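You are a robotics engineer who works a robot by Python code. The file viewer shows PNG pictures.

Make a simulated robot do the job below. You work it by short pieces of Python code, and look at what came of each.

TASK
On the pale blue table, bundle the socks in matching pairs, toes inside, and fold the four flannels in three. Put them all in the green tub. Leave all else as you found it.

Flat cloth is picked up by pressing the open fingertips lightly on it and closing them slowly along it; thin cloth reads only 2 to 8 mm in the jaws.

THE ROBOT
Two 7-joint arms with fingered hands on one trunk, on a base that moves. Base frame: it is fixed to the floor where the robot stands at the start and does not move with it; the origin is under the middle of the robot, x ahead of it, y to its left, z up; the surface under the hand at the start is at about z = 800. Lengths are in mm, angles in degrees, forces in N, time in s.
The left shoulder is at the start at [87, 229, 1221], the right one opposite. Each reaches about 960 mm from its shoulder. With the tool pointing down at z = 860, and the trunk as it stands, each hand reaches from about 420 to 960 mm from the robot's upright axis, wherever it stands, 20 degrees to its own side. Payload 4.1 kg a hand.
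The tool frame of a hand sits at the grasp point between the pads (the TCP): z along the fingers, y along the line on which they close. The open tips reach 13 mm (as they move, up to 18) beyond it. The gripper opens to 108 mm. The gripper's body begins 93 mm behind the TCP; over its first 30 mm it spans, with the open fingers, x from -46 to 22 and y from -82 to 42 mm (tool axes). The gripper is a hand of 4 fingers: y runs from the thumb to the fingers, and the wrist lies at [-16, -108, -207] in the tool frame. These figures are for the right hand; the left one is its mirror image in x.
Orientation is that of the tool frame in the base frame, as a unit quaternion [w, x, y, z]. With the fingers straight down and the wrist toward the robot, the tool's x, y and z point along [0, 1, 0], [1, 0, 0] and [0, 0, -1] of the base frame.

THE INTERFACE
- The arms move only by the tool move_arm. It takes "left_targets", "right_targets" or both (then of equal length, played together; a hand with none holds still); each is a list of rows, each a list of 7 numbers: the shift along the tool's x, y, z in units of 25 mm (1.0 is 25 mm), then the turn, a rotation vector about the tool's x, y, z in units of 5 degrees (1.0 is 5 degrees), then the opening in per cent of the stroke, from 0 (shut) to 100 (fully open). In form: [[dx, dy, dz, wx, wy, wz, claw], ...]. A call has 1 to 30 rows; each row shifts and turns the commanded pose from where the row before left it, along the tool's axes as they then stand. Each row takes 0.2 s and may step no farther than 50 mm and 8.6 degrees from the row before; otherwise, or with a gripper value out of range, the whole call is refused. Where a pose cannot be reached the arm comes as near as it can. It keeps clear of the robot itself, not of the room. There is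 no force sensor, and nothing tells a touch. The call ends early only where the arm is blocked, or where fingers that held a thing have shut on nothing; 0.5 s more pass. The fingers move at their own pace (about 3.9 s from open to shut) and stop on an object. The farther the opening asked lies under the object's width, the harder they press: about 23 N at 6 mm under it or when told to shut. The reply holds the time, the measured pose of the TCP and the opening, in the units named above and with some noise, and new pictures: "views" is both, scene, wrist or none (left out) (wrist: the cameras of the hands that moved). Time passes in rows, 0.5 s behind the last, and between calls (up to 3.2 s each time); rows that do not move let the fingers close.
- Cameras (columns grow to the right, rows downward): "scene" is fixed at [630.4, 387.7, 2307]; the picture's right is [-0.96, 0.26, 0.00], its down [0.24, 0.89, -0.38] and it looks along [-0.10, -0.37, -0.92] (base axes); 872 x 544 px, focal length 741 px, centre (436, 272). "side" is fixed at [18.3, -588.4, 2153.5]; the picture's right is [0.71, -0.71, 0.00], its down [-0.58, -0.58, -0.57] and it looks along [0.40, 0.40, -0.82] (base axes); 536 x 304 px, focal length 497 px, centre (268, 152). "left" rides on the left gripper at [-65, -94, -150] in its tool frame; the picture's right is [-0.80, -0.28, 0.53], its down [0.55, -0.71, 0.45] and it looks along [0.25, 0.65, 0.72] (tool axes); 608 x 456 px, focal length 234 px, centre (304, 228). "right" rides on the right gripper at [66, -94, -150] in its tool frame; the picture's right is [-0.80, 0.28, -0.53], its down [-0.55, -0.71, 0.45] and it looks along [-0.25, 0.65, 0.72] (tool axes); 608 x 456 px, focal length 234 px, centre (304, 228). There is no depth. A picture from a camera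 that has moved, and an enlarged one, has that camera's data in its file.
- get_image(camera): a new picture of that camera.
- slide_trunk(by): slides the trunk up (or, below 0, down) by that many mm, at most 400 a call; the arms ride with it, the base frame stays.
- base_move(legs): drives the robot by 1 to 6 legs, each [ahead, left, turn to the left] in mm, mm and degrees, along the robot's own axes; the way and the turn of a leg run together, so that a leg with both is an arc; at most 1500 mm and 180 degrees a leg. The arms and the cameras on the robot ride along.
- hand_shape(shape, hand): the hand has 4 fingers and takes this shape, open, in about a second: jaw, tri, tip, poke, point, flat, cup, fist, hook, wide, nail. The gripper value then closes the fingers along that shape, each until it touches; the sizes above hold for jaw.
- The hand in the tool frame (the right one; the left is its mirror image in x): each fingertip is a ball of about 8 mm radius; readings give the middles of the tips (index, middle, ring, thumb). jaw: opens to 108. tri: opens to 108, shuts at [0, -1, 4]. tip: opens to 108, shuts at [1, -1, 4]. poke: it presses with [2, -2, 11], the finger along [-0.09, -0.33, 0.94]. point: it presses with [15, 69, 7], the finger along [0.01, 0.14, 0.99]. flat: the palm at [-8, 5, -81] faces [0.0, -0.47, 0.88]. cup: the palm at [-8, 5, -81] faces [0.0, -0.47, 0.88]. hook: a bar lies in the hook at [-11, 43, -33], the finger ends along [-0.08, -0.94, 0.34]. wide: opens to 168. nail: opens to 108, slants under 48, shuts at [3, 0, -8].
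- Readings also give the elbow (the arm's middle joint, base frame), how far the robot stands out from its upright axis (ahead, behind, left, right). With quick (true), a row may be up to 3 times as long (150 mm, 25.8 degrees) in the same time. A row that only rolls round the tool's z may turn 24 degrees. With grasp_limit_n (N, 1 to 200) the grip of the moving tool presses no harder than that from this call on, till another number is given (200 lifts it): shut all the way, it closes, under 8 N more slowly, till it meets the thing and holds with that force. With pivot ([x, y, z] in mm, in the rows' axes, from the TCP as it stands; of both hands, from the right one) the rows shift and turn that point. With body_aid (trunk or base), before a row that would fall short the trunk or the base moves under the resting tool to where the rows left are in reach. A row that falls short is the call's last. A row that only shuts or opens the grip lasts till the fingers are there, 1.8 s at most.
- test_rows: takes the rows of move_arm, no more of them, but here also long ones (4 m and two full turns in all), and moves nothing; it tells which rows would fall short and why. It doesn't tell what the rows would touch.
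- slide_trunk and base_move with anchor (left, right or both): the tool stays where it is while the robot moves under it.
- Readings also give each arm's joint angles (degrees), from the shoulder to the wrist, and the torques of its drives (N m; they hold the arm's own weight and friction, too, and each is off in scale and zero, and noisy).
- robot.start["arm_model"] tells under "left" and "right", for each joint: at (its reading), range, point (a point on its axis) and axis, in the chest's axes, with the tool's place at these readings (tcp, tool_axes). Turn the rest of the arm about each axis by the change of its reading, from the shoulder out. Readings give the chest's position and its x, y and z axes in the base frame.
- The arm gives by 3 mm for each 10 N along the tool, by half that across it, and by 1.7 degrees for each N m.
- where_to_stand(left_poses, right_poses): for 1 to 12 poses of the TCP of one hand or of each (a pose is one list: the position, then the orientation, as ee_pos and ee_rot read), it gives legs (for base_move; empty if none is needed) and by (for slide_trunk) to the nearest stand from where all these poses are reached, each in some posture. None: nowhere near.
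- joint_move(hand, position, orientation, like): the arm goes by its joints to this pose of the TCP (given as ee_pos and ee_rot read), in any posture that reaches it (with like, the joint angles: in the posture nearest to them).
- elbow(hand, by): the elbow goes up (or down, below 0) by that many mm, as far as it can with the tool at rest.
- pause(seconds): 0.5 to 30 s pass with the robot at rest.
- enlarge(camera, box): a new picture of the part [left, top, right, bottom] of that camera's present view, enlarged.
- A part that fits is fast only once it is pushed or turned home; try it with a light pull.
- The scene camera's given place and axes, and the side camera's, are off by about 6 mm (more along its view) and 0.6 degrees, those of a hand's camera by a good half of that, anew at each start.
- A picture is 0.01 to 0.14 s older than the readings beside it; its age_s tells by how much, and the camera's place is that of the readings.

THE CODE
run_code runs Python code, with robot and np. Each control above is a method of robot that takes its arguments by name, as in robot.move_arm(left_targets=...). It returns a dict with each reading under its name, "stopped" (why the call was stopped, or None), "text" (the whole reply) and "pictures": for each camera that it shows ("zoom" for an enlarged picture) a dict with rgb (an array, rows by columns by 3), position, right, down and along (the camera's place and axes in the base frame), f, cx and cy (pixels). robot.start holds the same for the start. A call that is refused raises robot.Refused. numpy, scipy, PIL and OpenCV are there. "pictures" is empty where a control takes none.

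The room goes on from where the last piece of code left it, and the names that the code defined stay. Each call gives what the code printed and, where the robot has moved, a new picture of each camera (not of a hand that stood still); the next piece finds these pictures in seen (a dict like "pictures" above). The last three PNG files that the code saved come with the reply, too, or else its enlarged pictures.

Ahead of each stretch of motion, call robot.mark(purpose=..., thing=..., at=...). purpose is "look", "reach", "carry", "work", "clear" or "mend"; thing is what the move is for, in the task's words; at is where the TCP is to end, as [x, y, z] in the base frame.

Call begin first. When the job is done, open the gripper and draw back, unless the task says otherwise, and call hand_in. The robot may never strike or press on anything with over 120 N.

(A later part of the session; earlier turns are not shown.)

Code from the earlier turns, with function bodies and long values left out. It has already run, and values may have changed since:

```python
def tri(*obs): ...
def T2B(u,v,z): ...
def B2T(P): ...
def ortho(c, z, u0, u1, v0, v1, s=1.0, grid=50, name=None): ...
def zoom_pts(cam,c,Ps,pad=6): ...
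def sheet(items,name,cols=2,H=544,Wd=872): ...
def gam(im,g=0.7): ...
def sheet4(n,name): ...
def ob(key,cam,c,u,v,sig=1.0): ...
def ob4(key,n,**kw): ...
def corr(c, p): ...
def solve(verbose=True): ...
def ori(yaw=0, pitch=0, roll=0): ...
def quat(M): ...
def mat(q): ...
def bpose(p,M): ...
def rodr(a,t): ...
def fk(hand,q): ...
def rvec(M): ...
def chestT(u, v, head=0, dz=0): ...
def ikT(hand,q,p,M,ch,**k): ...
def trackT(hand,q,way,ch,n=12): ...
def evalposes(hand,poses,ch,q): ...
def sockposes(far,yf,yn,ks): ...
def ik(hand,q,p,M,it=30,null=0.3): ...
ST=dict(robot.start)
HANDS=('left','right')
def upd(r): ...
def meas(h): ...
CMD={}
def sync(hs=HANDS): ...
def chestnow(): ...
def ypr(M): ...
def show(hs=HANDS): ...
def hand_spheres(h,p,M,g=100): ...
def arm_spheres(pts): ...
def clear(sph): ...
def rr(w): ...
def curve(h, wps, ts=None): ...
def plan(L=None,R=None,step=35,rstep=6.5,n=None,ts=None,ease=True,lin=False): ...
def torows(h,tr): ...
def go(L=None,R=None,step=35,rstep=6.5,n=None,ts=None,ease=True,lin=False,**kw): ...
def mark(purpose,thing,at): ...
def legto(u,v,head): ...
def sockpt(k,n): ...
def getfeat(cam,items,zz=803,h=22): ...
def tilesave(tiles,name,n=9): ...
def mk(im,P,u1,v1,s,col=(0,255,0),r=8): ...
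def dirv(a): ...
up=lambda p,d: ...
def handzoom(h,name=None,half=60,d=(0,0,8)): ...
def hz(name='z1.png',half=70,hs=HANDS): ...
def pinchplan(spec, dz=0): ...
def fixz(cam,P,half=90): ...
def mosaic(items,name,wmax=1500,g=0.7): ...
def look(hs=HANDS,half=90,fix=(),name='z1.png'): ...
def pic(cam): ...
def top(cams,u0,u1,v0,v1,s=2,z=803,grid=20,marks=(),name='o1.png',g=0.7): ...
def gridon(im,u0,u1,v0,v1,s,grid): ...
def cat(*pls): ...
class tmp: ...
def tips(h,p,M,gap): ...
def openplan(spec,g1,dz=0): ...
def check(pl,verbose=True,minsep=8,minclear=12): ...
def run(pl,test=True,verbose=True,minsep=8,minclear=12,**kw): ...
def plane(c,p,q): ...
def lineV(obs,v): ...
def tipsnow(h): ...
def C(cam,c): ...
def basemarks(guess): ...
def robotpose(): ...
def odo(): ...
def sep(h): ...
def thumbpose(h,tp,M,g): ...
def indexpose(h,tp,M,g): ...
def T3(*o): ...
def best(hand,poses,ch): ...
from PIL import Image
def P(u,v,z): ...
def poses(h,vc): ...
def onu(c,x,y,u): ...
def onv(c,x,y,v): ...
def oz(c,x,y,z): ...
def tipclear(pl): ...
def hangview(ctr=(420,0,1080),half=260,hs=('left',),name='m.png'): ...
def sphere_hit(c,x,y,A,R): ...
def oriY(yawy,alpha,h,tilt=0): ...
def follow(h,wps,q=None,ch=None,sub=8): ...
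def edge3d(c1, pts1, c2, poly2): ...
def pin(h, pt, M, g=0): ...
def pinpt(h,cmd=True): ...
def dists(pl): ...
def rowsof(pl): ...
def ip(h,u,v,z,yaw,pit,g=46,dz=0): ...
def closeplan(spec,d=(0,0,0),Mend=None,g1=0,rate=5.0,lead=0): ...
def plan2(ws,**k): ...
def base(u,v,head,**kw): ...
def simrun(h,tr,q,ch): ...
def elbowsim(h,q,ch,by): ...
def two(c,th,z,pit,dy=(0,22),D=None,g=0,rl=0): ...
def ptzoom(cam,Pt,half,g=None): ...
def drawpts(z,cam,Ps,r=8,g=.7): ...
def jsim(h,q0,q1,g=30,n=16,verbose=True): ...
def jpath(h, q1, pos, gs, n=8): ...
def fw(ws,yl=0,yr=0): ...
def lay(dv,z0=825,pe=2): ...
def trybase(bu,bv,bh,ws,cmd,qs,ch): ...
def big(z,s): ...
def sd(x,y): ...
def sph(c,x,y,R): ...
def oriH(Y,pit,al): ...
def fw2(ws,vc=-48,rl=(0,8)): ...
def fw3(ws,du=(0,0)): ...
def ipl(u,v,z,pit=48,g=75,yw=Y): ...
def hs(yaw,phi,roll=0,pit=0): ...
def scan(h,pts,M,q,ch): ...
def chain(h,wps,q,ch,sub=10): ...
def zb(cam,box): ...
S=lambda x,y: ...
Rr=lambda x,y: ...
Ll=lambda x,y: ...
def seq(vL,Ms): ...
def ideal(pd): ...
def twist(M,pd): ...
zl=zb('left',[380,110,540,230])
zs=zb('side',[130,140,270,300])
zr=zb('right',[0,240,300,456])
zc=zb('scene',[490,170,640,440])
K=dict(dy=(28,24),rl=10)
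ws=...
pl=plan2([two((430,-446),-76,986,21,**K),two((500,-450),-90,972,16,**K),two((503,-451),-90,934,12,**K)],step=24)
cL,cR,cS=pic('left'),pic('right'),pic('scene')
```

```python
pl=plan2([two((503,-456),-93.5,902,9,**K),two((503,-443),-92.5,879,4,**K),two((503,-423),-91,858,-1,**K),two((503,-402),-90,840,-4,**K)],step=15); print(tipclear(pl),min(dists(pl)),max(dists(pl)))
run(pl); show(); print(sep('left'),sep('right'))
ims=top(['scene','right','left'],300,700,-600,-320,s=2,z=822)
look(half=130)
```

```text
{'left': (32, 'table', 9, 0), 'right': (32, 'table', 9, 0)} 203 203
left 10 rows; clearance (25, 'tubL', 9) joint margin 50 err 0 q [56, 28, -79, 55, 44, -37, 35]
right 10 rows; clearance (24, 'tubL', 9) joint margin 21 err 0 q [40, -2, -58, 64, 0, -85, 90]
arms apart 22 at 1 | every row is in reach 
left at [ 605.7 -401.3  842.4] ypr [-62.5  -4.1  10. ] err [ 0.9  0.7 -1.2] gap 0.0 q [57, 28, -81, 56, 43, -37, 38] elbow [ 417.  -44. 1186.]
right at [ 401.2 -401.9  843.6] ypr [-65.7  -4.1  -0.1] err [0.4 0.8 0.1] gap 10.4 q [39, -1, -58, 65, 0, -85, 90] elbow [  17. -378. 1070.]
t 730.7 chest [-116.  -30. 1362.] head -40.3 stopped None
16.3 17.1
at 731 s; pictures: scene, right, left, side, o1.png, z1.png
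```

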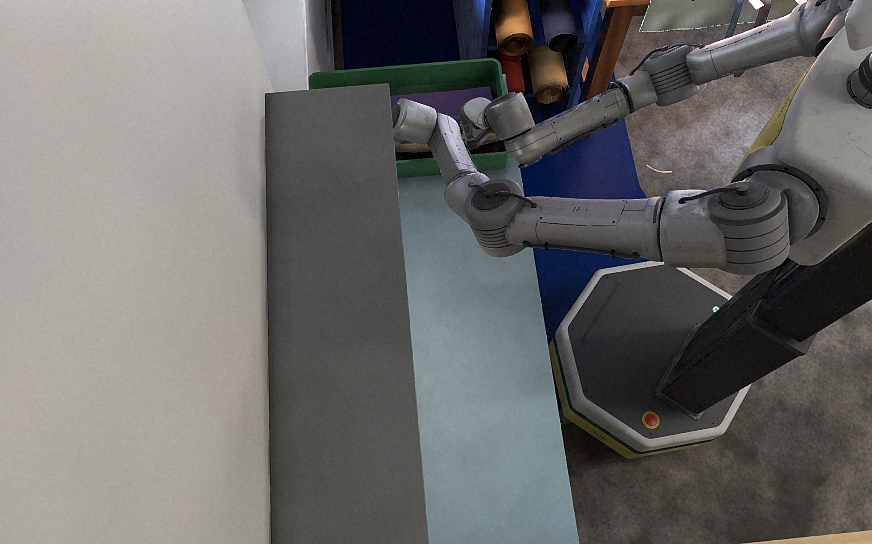

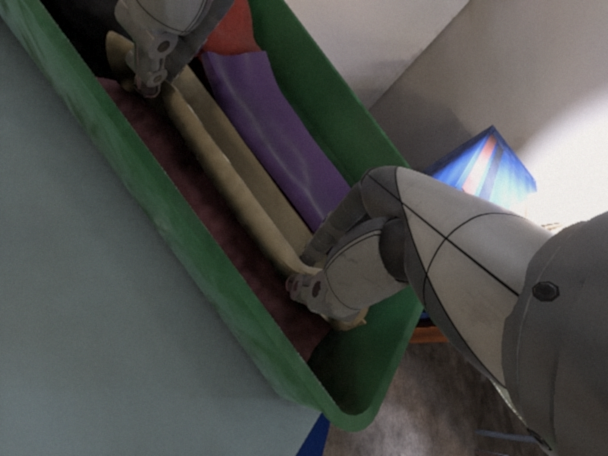

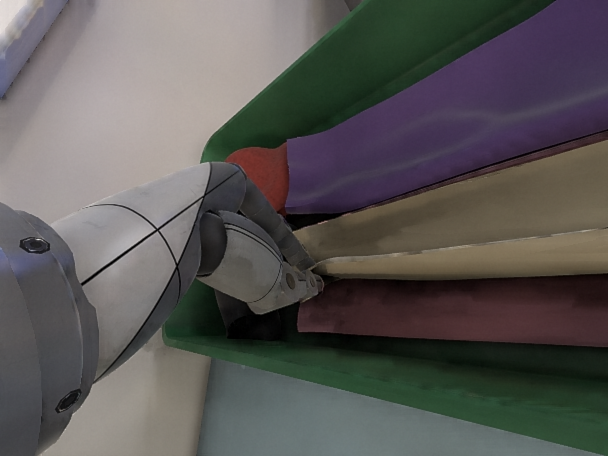

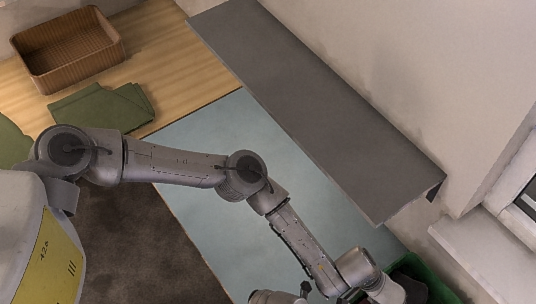

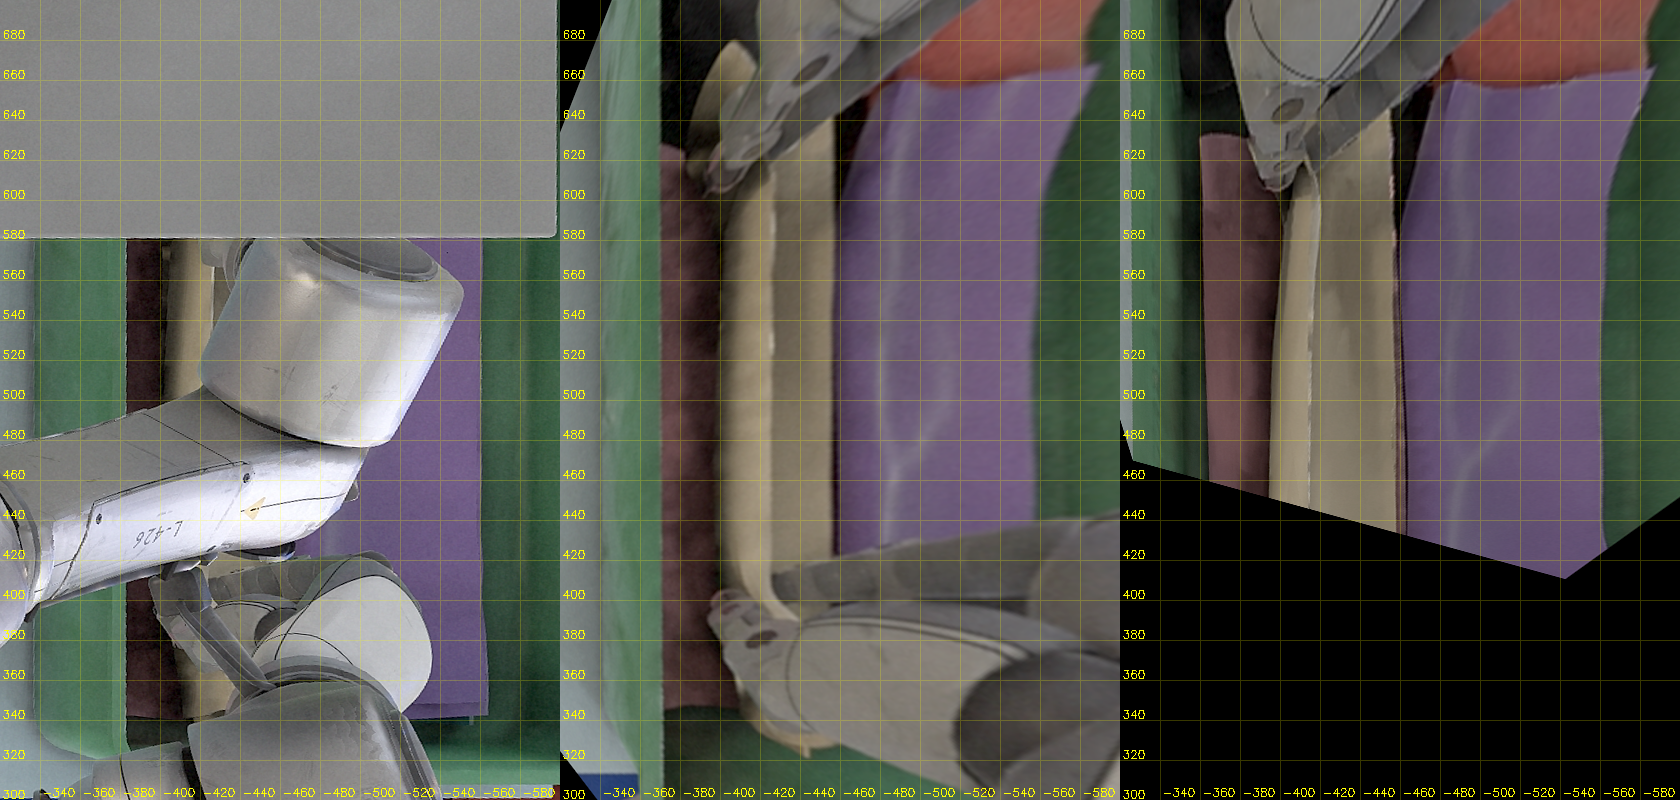

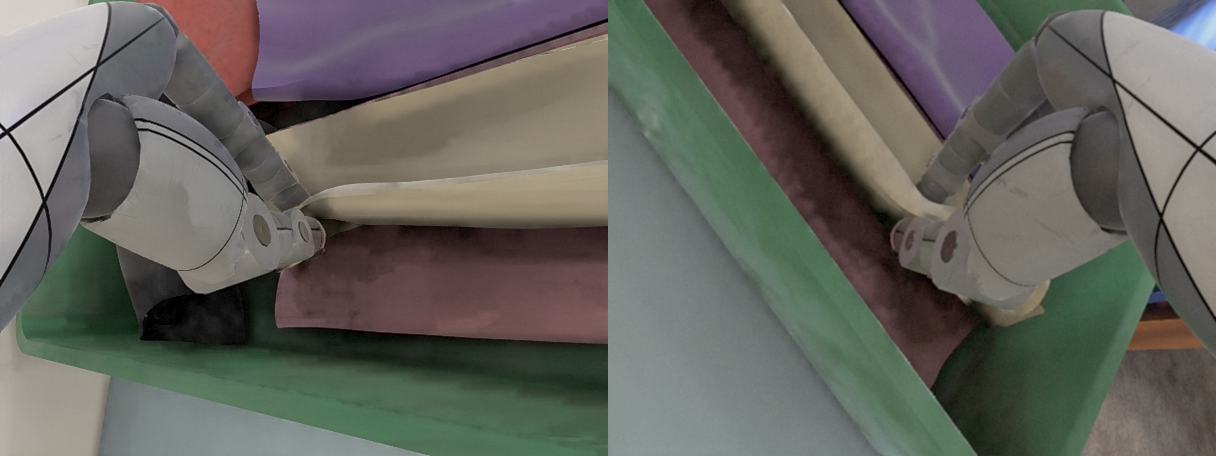

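```python
with tmp() as t:
    t.add(closeplan({'left':'index','right':'index'},d=(0,1.5,-2),g1=20,rate=6))
    pL,ML,_=CMD['left']; pR,MR,_=CMD['right']; pL=np.array(pL); pR=np.array(pR)
    t.add(plan(L=[(pL+[0,0,22],ML,22),(pL+[0,-6,62],ML,22)],R=[(pR+[0,0,22],MR,22),(pR+[0,-6,62],MR,22)],step=14))
print(tipclear(t.pl)); mark('clear','beige flannel',(503,-400,900)); run(t.pl,minclear=4); show()
ims=top(['scene','right','left'],300,700,-600,-320,s=2,z=824)
look(half=150)
```

```text
{'left': (13, 'tubL', 4, 1), 'right': (13, 'tubL', 4, 1)}
left 10 rows; clearance (9, 'tubL', 3) joint margin 51 err 0 q [58, 35, -77, 68, 43, -44, 38]
right 10 rows; clearance (8, 'tubL', 3) joint margin 21 err 0 q [42, 0, -56, 75, 2, -94, 88]
arms apart 28 at 3 | every row is in reach 
left at [ 601.6 -397.   903.4] ypr [-62.5  -4.1  10. ] err [ 1.4  0.9 -0.9] gap 22.4 q [59, 35, -80, 69, 43, -44, 41] elbow [ 445.  -17. 1219.]
right at [ 397.7 -397.2  904.3] ypr [-65.8  -4.1  -0.1] err [0.9 1.  0.1] gap 22.8 q [40, 0, -55, 76, 1, -94, 87] elbow [  19. -390. 1076.]
t 733.2 chest [-117.  -30. 1362.] head -40.3 stopped None
at 733 s; pictures: scene, right, left, side, o1.png, z1.png
```

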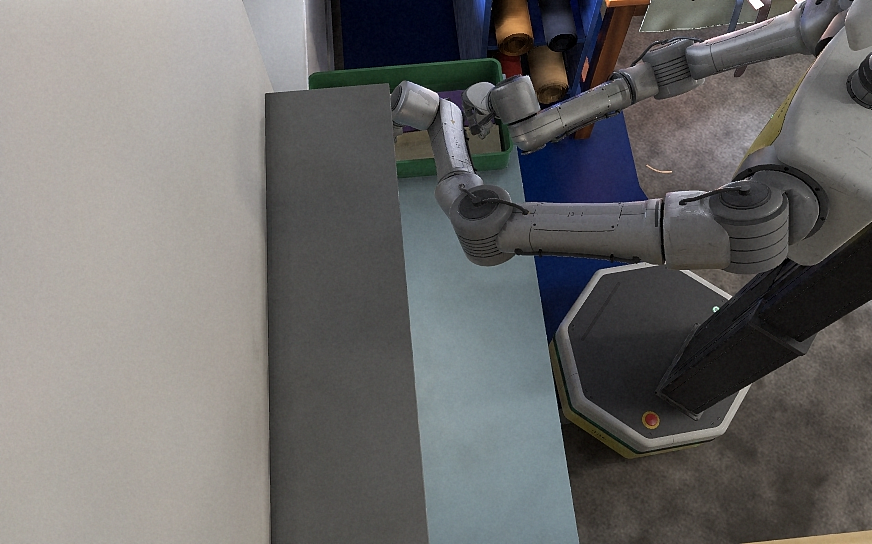

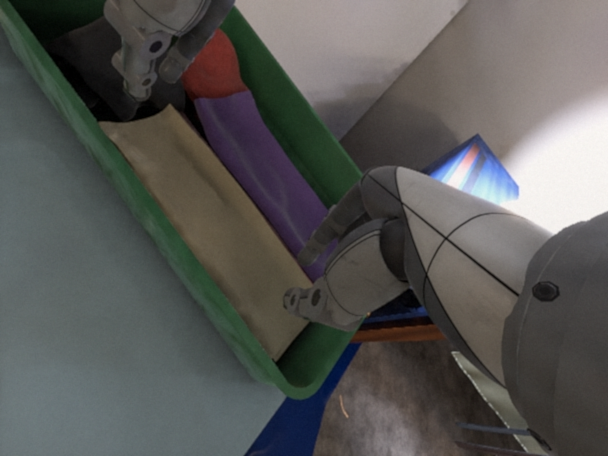

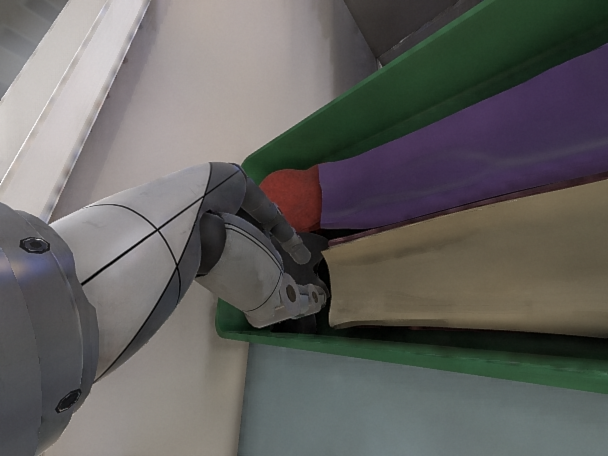

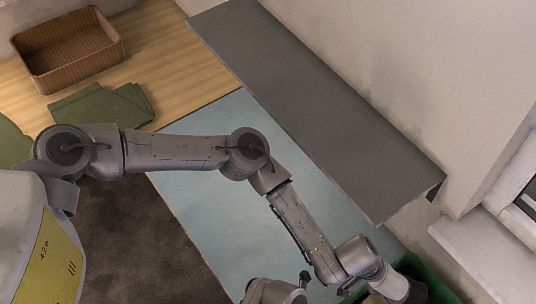

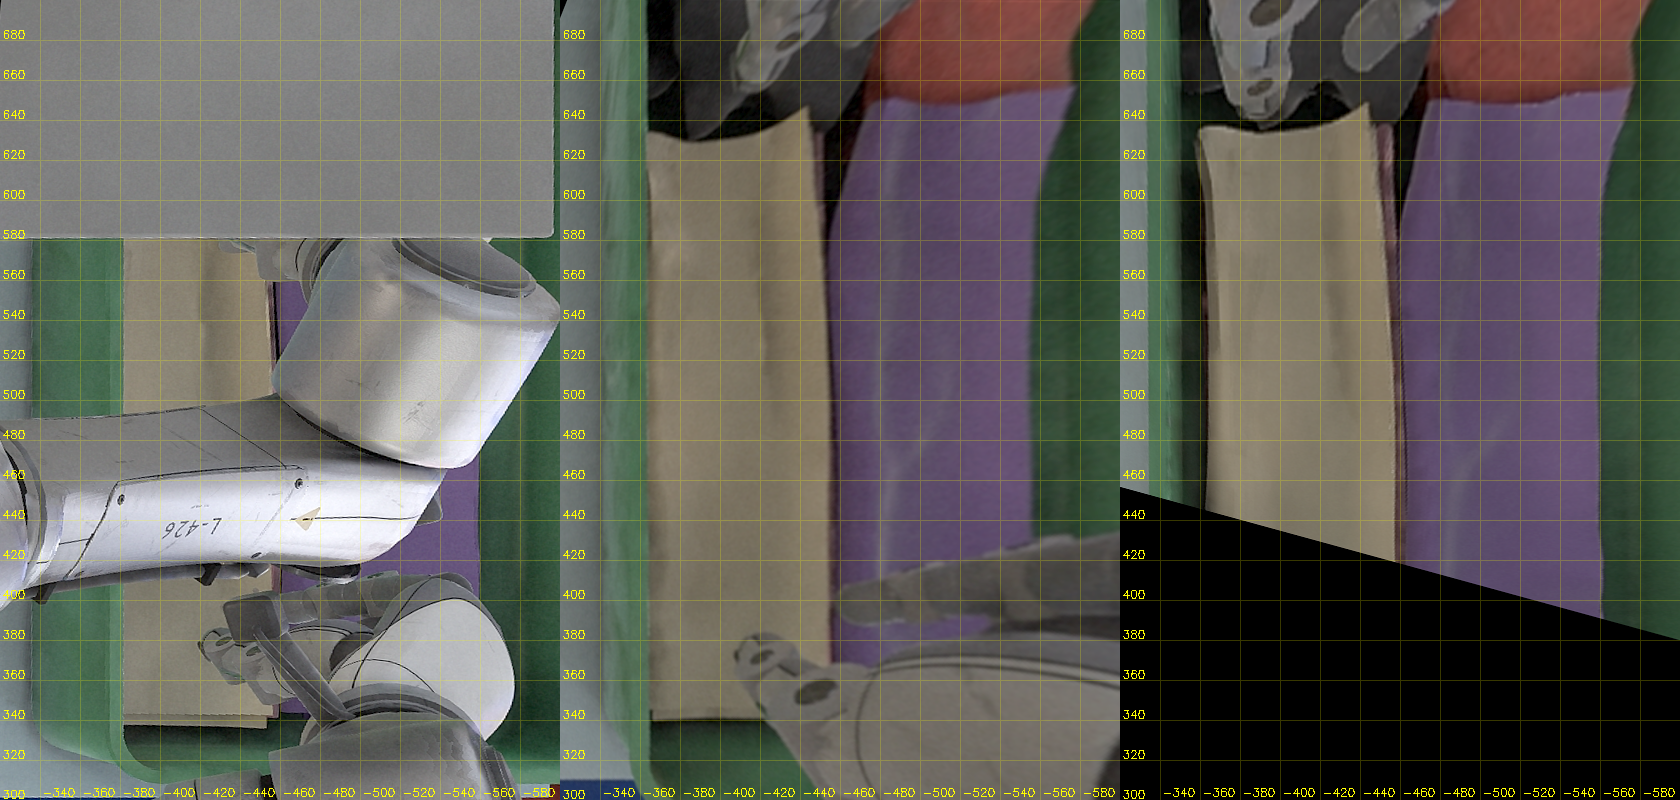

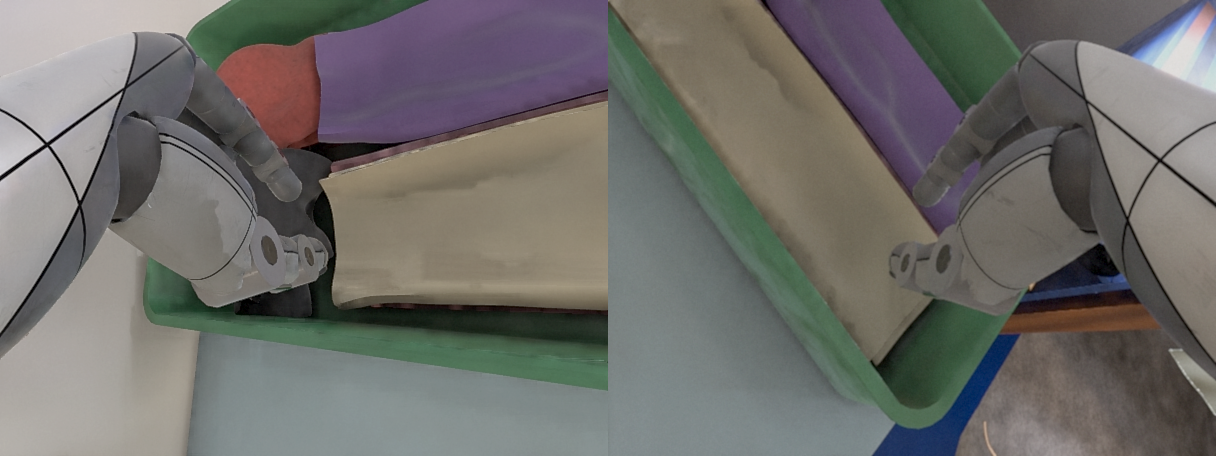

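```python
ML,MR=CMD['left'][1],CMD['right'][1]
pl=plan(L=[((572,-404,950),ML,40),((520,-400,1010),ori(-62,8,8),60)],R=[((360,-425,948),MR,40),((275,-490,990),ori(-62,8),60)],step=24)
mark('clear','green tub',(520,-400,1010)); run(pl); show()
cL=pic('left'); zl=zoom_pts('left',cL,[T2B(u,v,830) for u in(600,770) for v in(-590,-345)],pad=0); zs=fixz('side',(690,-470,840),half=130); zc=fixz('scene',(480,-470,830),half=180); zr=zoom_pts('right',pic('right'),[T2B(u,v,830) for u in(330,770) for v in(-590,-345)],pad=0)
o=mosaic([big(zl,1.3),big(zs,1.6),zc,big(zr,1.2)],'z1.png',wmax=1700,g=.55)
```

```text
left 9 rows; clearance (11, 'shelf', 1) joint margin 45 err 0 q [55, 45, -72, 99, 24, -55, 58]
right 9 rows; clearance (67, 'tubL', 0) joint margin 10 err 0 q [32, 20, -53, 109, -7, -104, 79]
arms apart 19 at 3 | every row is in reach 
Traceback (most recent call last):
  File "code322", line 3, in <module>
    mark('clear','green tub',(520,-400,1010)); run(pl); show()
                                               ~~~^^^^
  File "code52", line 22, in run
    if test and not check(pl,verbose,minsep,minclear): raise RuntimeError('plan not safe; nothing moved')
                                                       ^^^^^^^^^^^^^^^^^^^^^^^^^^^^^^^^^^^^^^^^^^^^^^^^^^
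RuntimeError: plan not safe; nothing moved
at 733 s; pictures: scene, side
```

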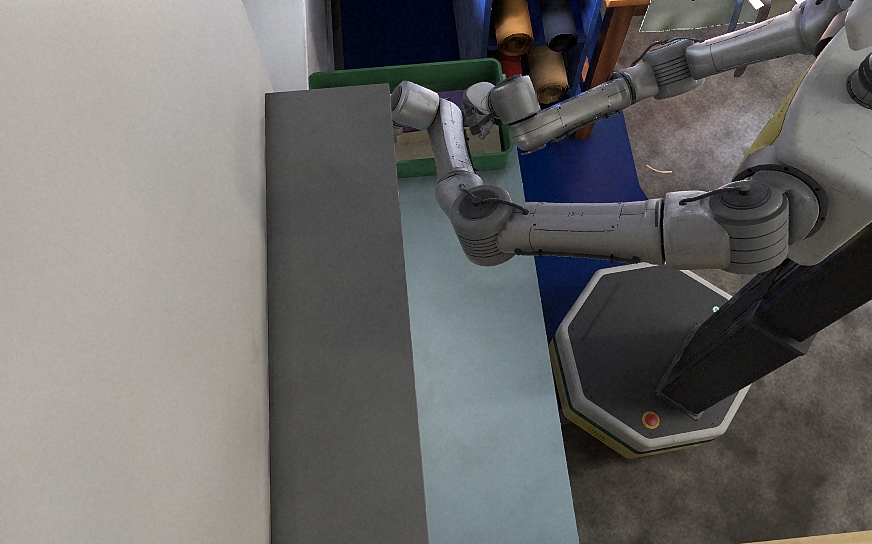

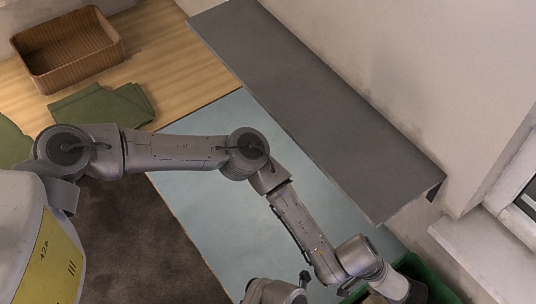

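```python
pl=plan(L=[((565,-408,918),ori(-62,5,10),40),((490,-402,985),ori(-62,12,8),60)],R=[((352,-425,940),ori(-65,4),40),((255,-490,985),ori(-62,12),60)],step=24)
mark('clear','green tub',(490,-402,985)); run(pl); show()
cL=pic('left'); zl=zoom_pts('left',cL,[T2B(u,v,830) for u in(600,770) for v in(-590,-345)],pad=0); zs=fixz('side',(690,-470,840),half=130); zc=fixz('scene',(480,-470,830),half=180); zr=zoom_pts('right',pic('right'),[T2B(u,v,830) for u in(330,770) for v in(-590,-345)],pad=0)
o=mosaic([big(zl,1.3),big(zs,1.6),zc,big(zr,1.2)],'z1.png',wmax=1700,g=.55)
```

```text
left 10 rows; clearance (22, 'shelf', 0) joint margin 44 err 0 q [49, 42, -70, 100, 13, -55, 62]
right 10 rows; clearance (64, 'tubL', 0) joint margin 12 err 0 q [28, 21, -55, 112, -14, -102, 79]
arms apart 28 at 0 | every row is in reach 
left at [ 491.6 -401.5  984. ] ypr [-60.3  12.    7.5] err [ 1.6  0.5 -1. ] gap 65.5 q [50, 42, -72, 100, 13, -56, 64] elbow [ 447.   56. 1193.]
right at [ 256.  -488.9  985.2] ypr [-61.9  11.9   0. ] err [1.  1.1 0.2] gap 68.7 q [29, 23, -57, 113, -12, -102, 82] elbow [-123. -483. 1056.]
t 736.1 chest [-117.  -30. 1362.] head -40.3 stopped None
at 736 s; pictures: scene, right, left, side, z1.png
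```

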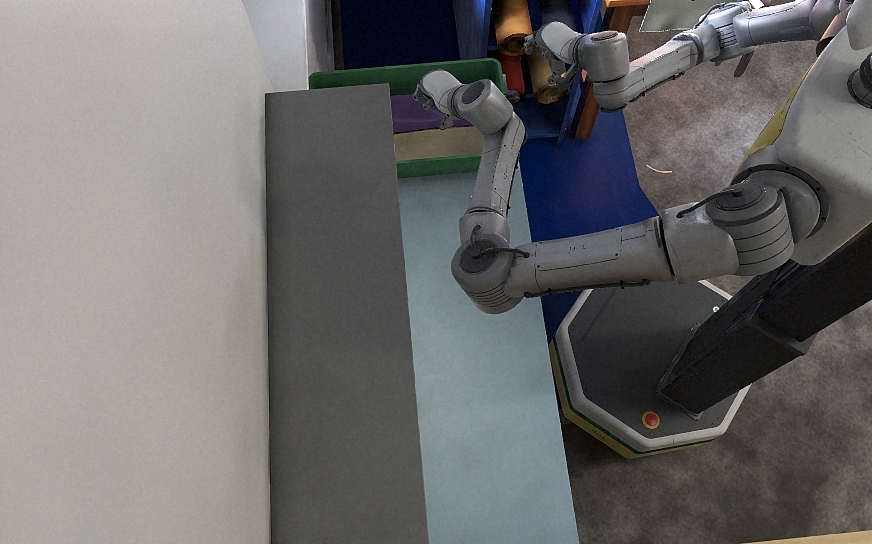

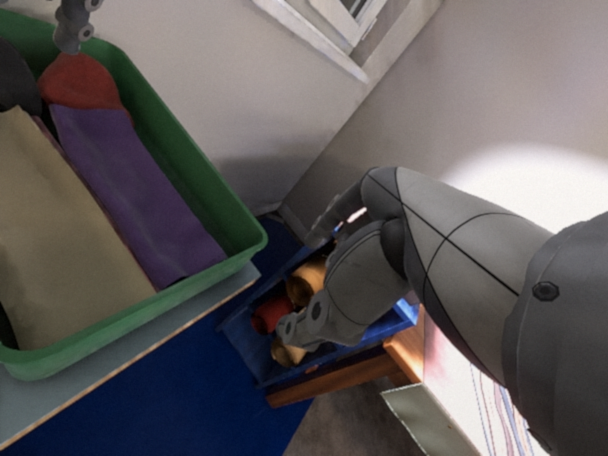

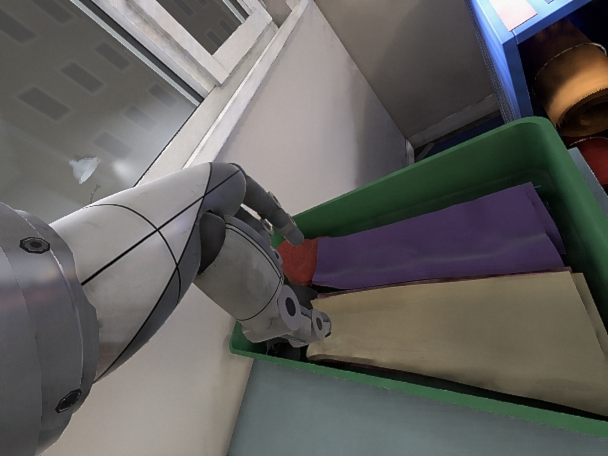

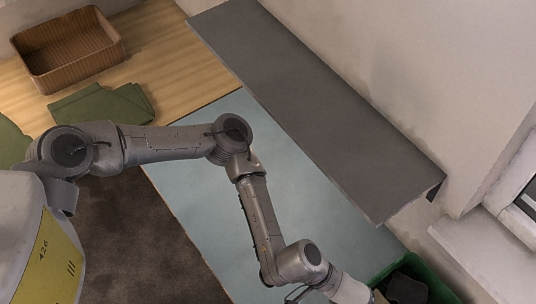

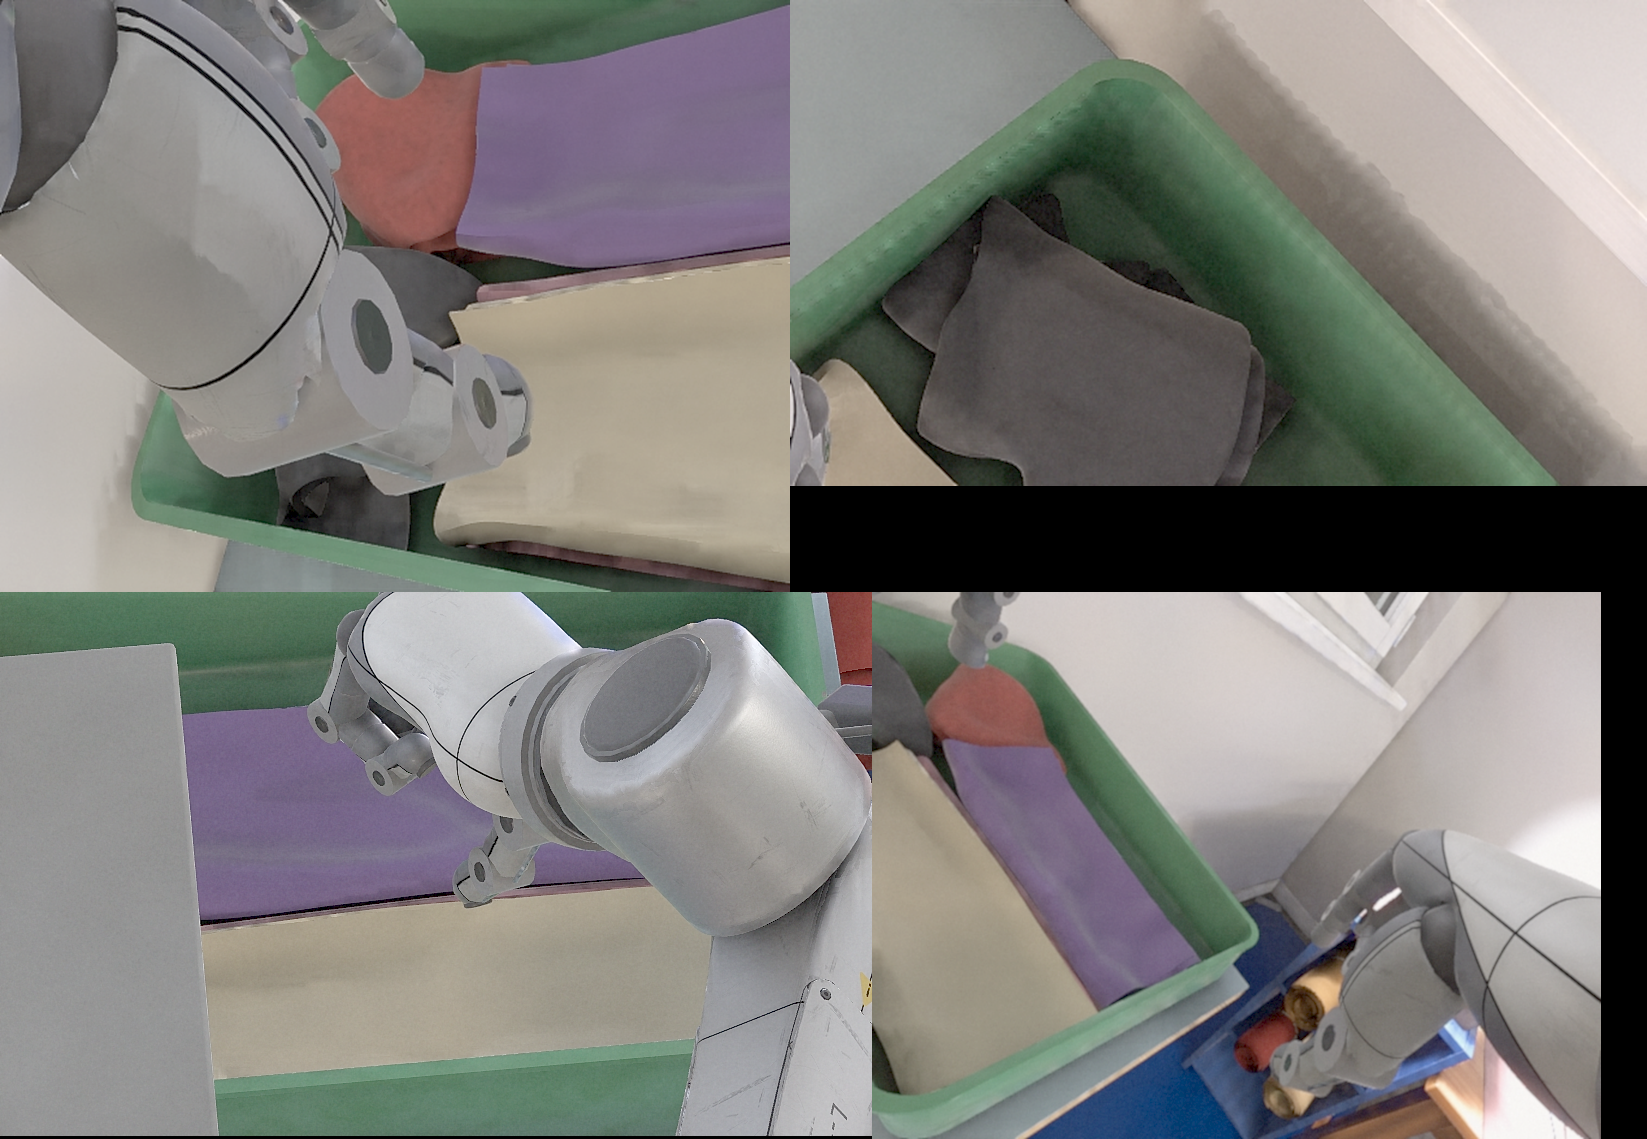

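```python
def boost(z,s=1.5,lo=1,hi=75):
    a=z['rgb'].astype(float); l,h=np.percentile(a,lo),np.percentile(a,hi); return np.array(Image.fromarray((np.clip((a-l)/(h-l),0,1)*255).astype(np.uint8)).resize((int(a.shape[1]*s),int(a.shape[0]*s)),Image.LANCZOS))
zs=zb('side',[365,258,445,304]); zl=zb('left',[245,325,335,385]); zr=zb('right',[0,25,130,125])
o=mosaic([boost(zs,2.0),boost(zl,1.1,1,55),boost(zr,1.3,1,70)],'z1.png',wmax=1800,g=1); print(o)
cs_,cl=C('side',zs),C('left',zl)
import os; print(sorted((round(os.path.getmtime(f)),f) for f in os.listdir('.') if f.endswith('.png'))[-40:])
```

```text
[(0, 0), (1072, 0), (0, 608)]
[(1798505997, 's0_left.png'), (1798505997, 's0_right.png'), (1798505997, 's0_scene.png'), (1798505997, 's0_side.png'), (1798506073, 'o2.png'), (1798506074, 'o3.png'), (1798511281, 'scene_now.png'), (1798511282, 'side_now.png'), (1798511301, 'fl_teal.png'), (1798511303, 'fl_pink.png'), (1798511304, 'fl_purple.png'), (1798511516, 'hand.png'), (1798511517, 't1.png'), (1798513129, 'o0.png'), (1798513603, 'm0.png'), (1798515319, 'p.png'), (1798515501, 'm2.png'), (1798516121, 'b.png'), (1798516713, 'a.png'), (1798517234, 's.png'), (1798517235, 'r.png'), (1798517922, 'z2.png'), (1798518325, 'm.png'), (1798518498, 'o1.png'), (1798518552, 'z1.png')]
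at 736 s; pictures: z1.png
```

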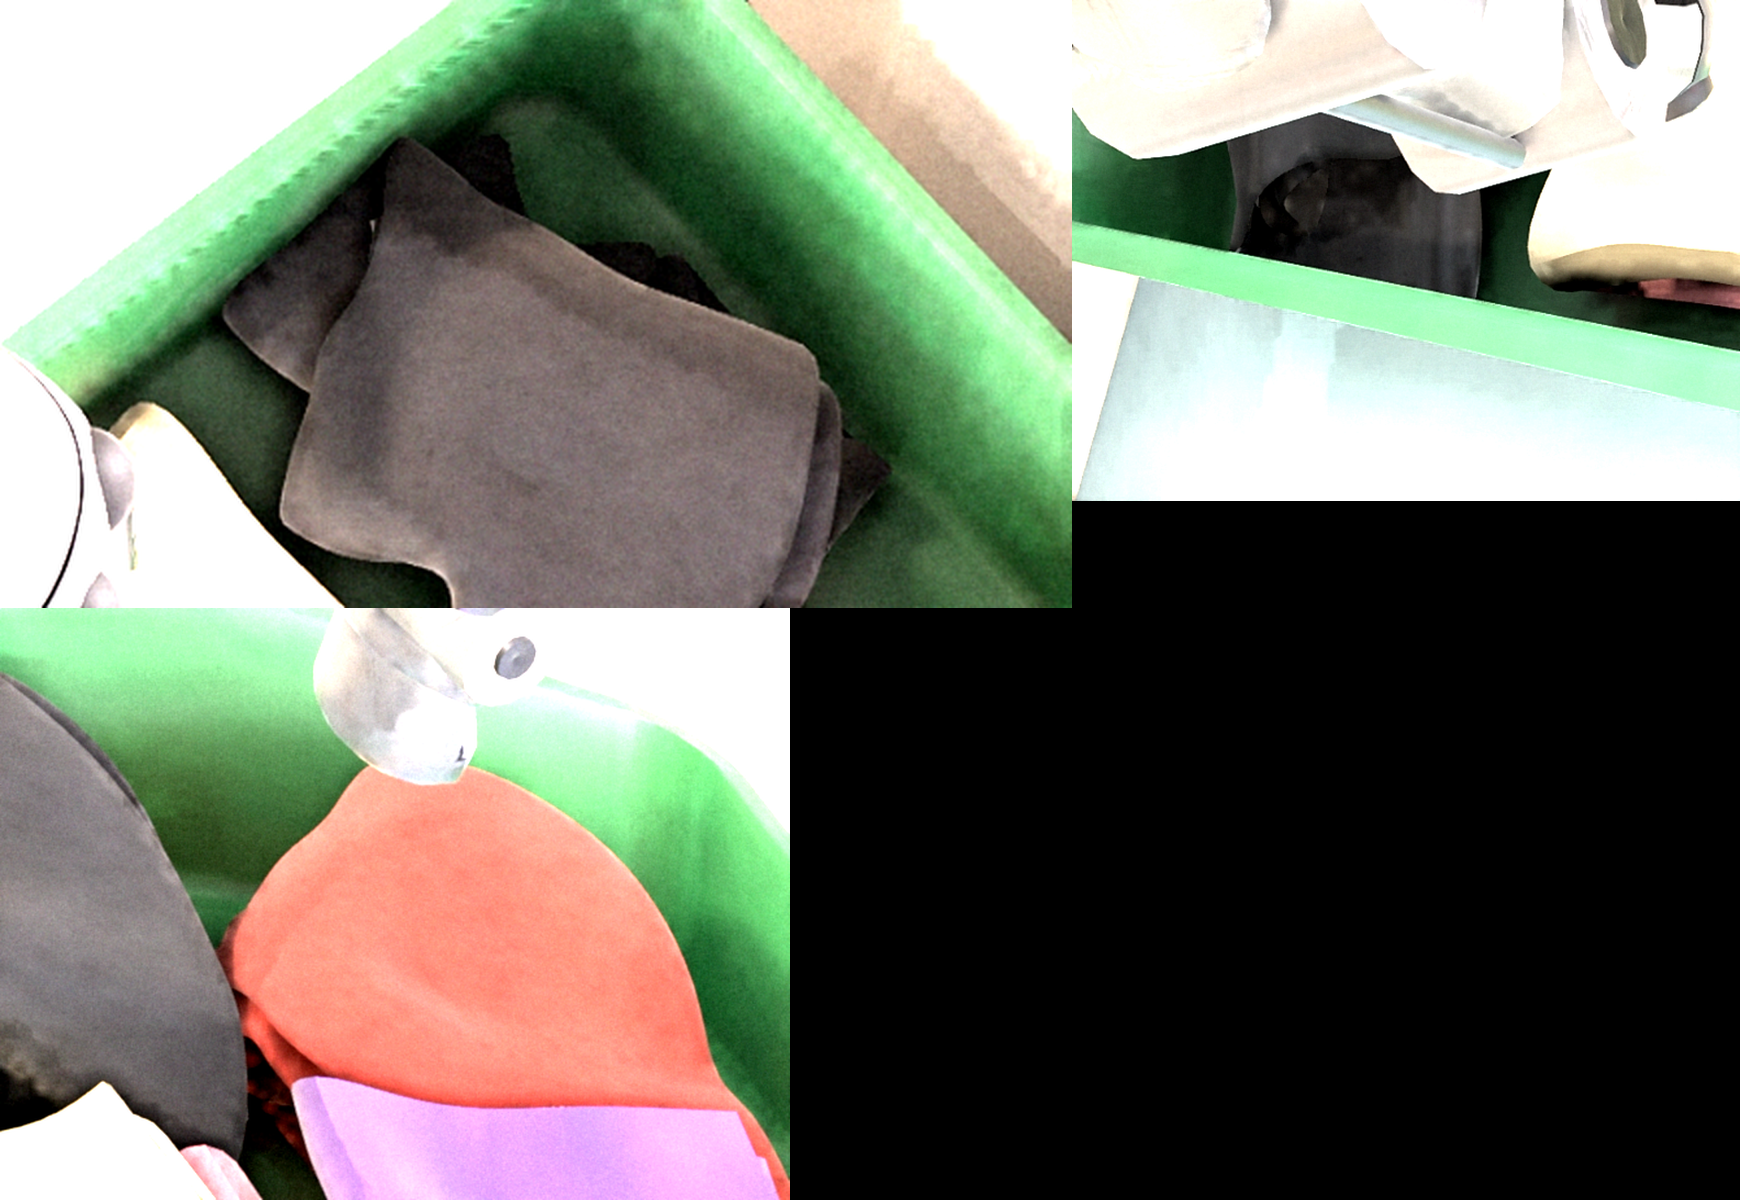

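```python
for tgt,M in[((470,-350,1020),ori(-25,20,0)),((490,-345,1020),ori(-20,15,0))]:
    p=np.array(tgt,float); cam=p+M@np.array([-65,-94,-150]); d=M.T@(np.array([685,-370,825])-cam)
    print(cam.round(),304+234*d@[-.8,-.28,.53]/(d@[.25,.65,.72]),228+234*d@[.55,-.71,.45]/(d@[.25,.65,.72]))
pl=plan(L=[((470,-350,1020),ori(-25,20,0),80)],R=[((215,-490,1000),ori(-55,15),80)],step=24); check(pl)
```

```text
[ 316. -350. 1129.] 325.14532623218935 279.16563136162665
[ 346. -362. 1141.] 332.2865679702478 264.8496559119953
left 8 rows; clearance (74, 'shelf', 0) joint margin 25 err 0 q [40, 36, -63, 110, -6, -90, 88]
right 8 rows; clearance (145, 'tubN', 0) joint margin 12 err 0 q [24, 28, -56, 122, -16, -99, 75]
arms apart 39 at 0 | every row is in reach
at 736 s; pictures: scene, side
```

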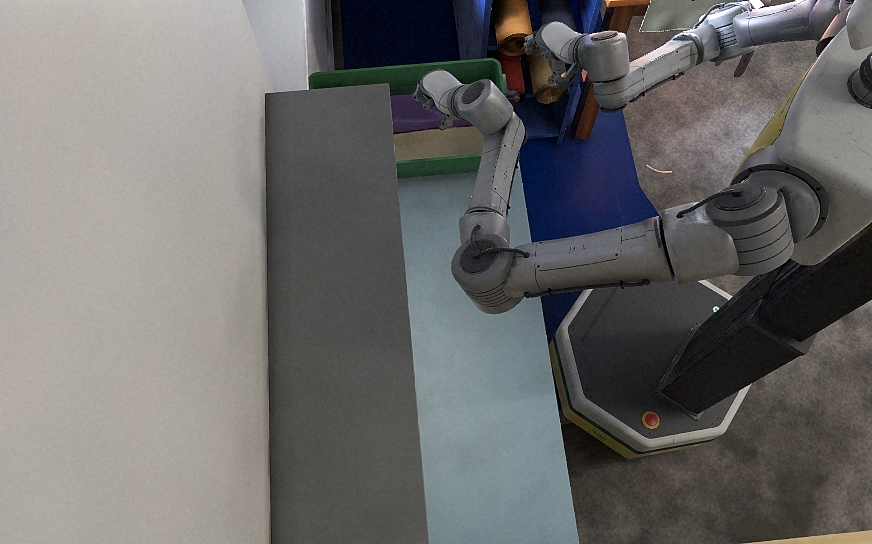

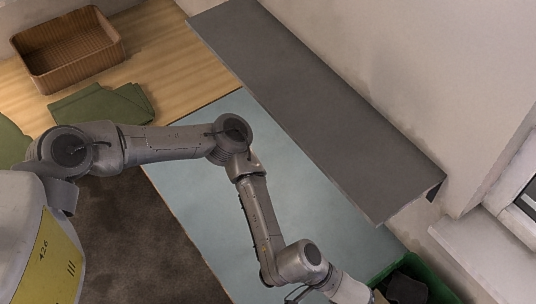

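```python
pl=plan(L=[((465,-320,1020),ori(-15,20,0),85)],R=[((215,-490,1000),ori(-55,15),85)],step=24)
mark('clear','green tub',(465,-320,1020)); run(pl); show()
cL=pic('left'); zl=zoom_pts('left',cL,[T2B(u,v,z) for u in(640,745) for v in(-470,-345) for z in(805,860)],pad=0); zs=zb('side',[365,258,445,304])
o=mosaic([boost(zl,1.8,.5,60),boost(zs,1.3)],'z1.png',wmax=1800,g=1); print(o); cl,cs_=C('left',zl),C('side',zs)
```

```text
left 9 rows; clearance (74, 'shelf', 0) joint margin 15 err 0 q [38, 34, -62, 112, -8, -100, 92]
right 9 rows; clearance (144, 'tubN', 0) joint margin 12 err 0 q [23, 27, -56, 121, -16, -99, 74]
arms apart 36 at 2 | every row is in reach 
left at [ 466.5 -319.4 1019.4] ypr [-15.   20.   -0.2] err [ 1.5  0.6 -0.6] gap 90.3 q [38, 34, -63, 112, -8, -101, 93] elbow [ 396.   58. 1118.]
right at [ 216.  -489.1 1000.3] ypr [-55.   14.7   0.1] err [1.  0.9 0.3] gap 95.7 q [26, 31, -58, 123, -13, -99, 79] elbow [-173. -505. 1063.]
t 738.9 chest [-118.  -30. 1362.] head -40.3 stopped None
[(0, 0), (1094, 0)]
at 739 s; pictures: scene, right, left, side, z1.png
```

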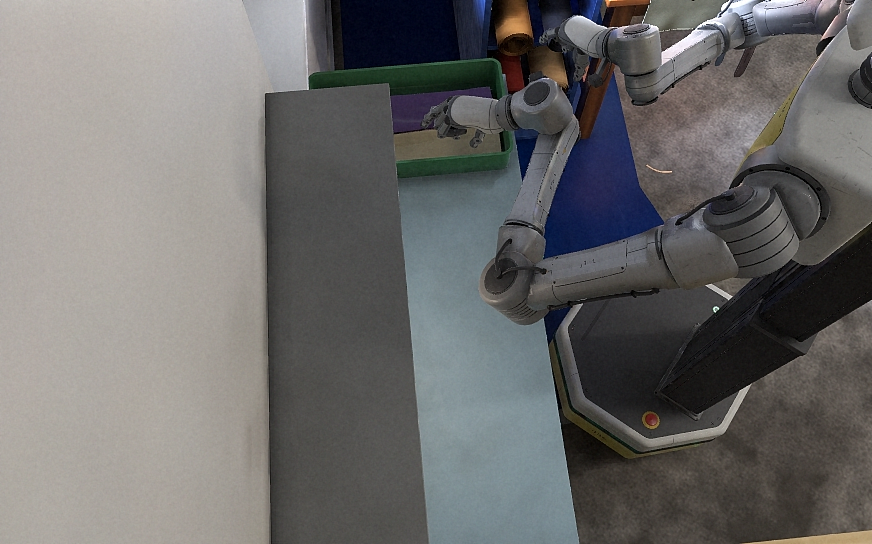

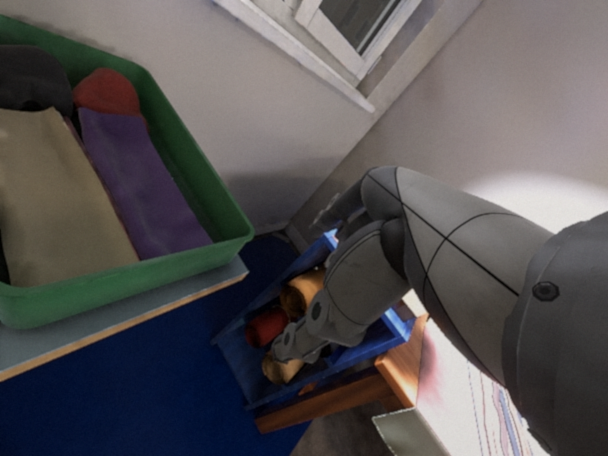

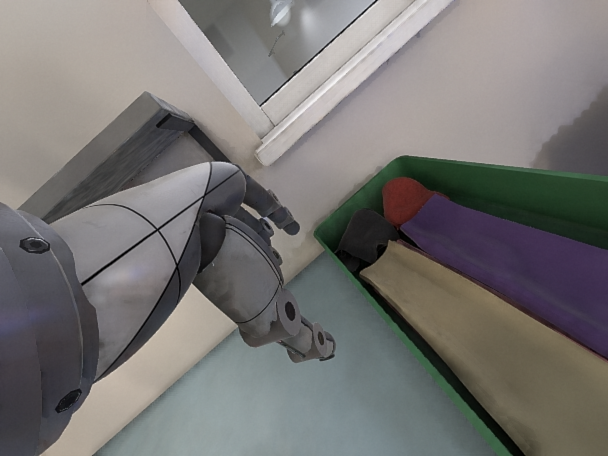

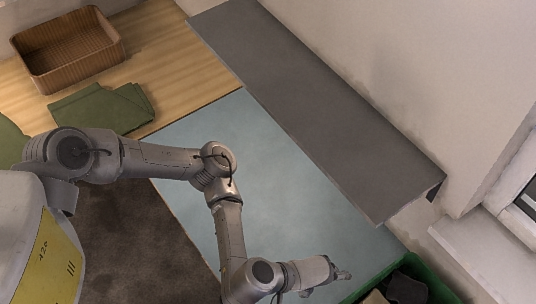

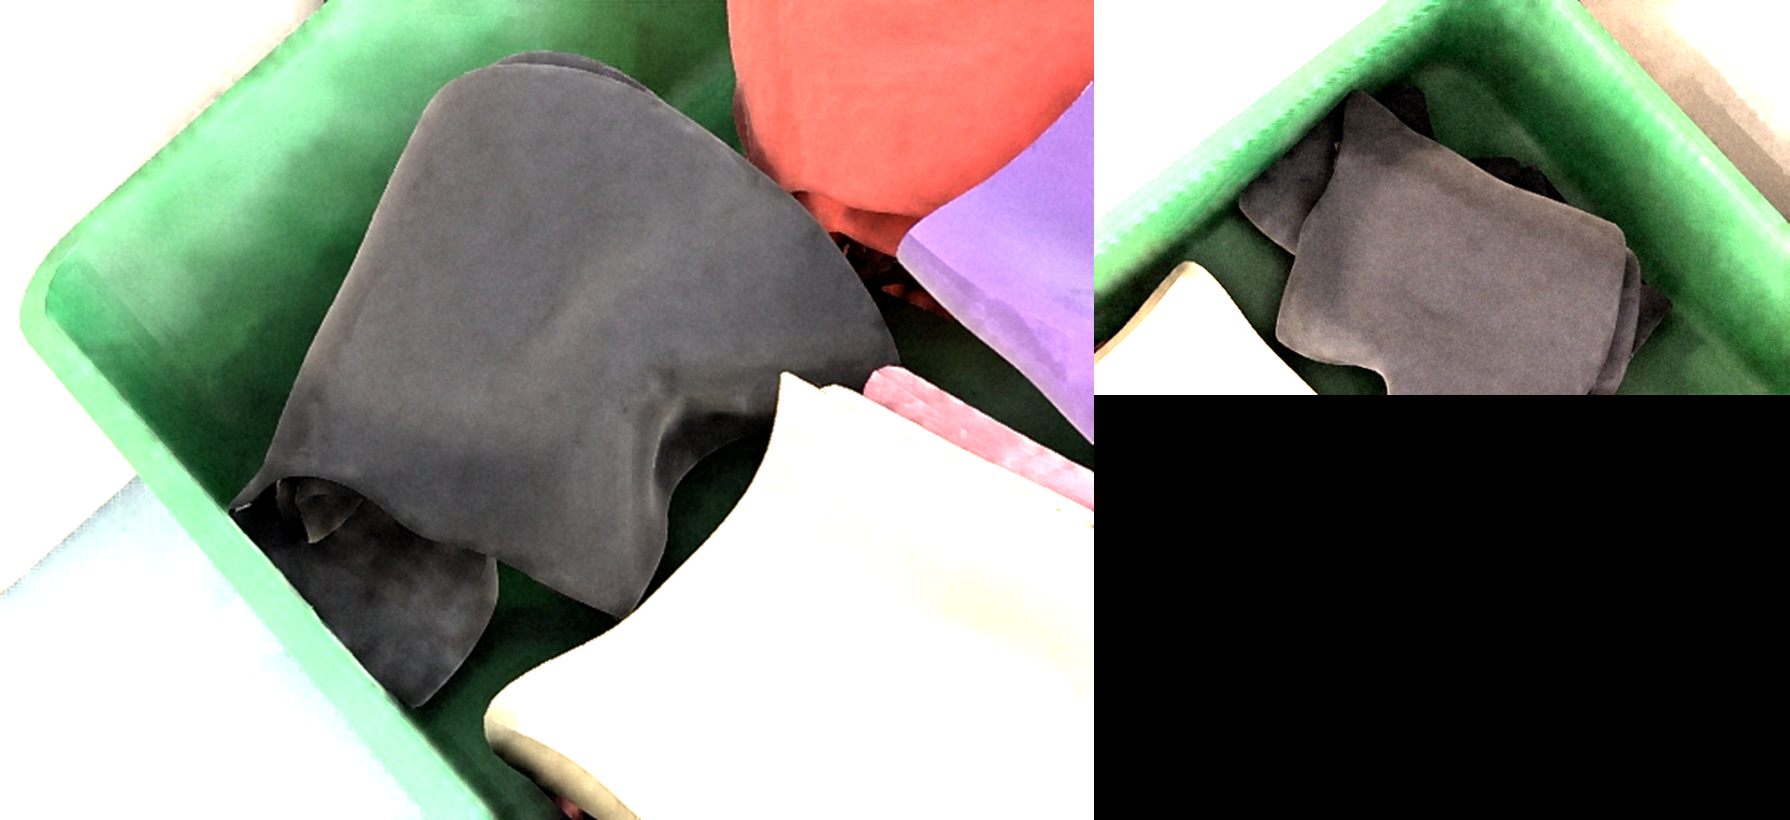

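```python
Ll=lambda x,y:(x/1.8,y/1.8); Ss=lambda x,y:((x-1094)/1.3,y/1.3)
for n,a,b in[('crease corner',(415,706),(1240,203)),('outer near-left',(625,617),(1277,341)),('outer far-left',(232,512),(1355,90)),('outer far-right',(435,95),(1622,232)),('inner piece',(312,542),(1336,147))]:
    print(n,T3((cl,*Ll(*a)),(cs_,*Ss(*b))))
im=Image.open('s0_scene.png'); print(im.size)
ims=top(['left'],600,780,-600,-330,s=4,z=820,g=.5)
```

```text
crease corner (array([ 658., -351.,  817.]), [0.6, 0.6])
outer near-left (array([ 636., -391.,  820.]), [1.6, 1.6])
outer far-left (array([ 702., -350.,  846.]), [0.8, 0.8])
outer far-right (array([ 724., -436.,  874.]), [0.7, 0.7])
inner piece (array([ 688., -358.,  839.]), [1.5, 1.5])
(872, 544)
at 739 s; pictures: o1.png
```

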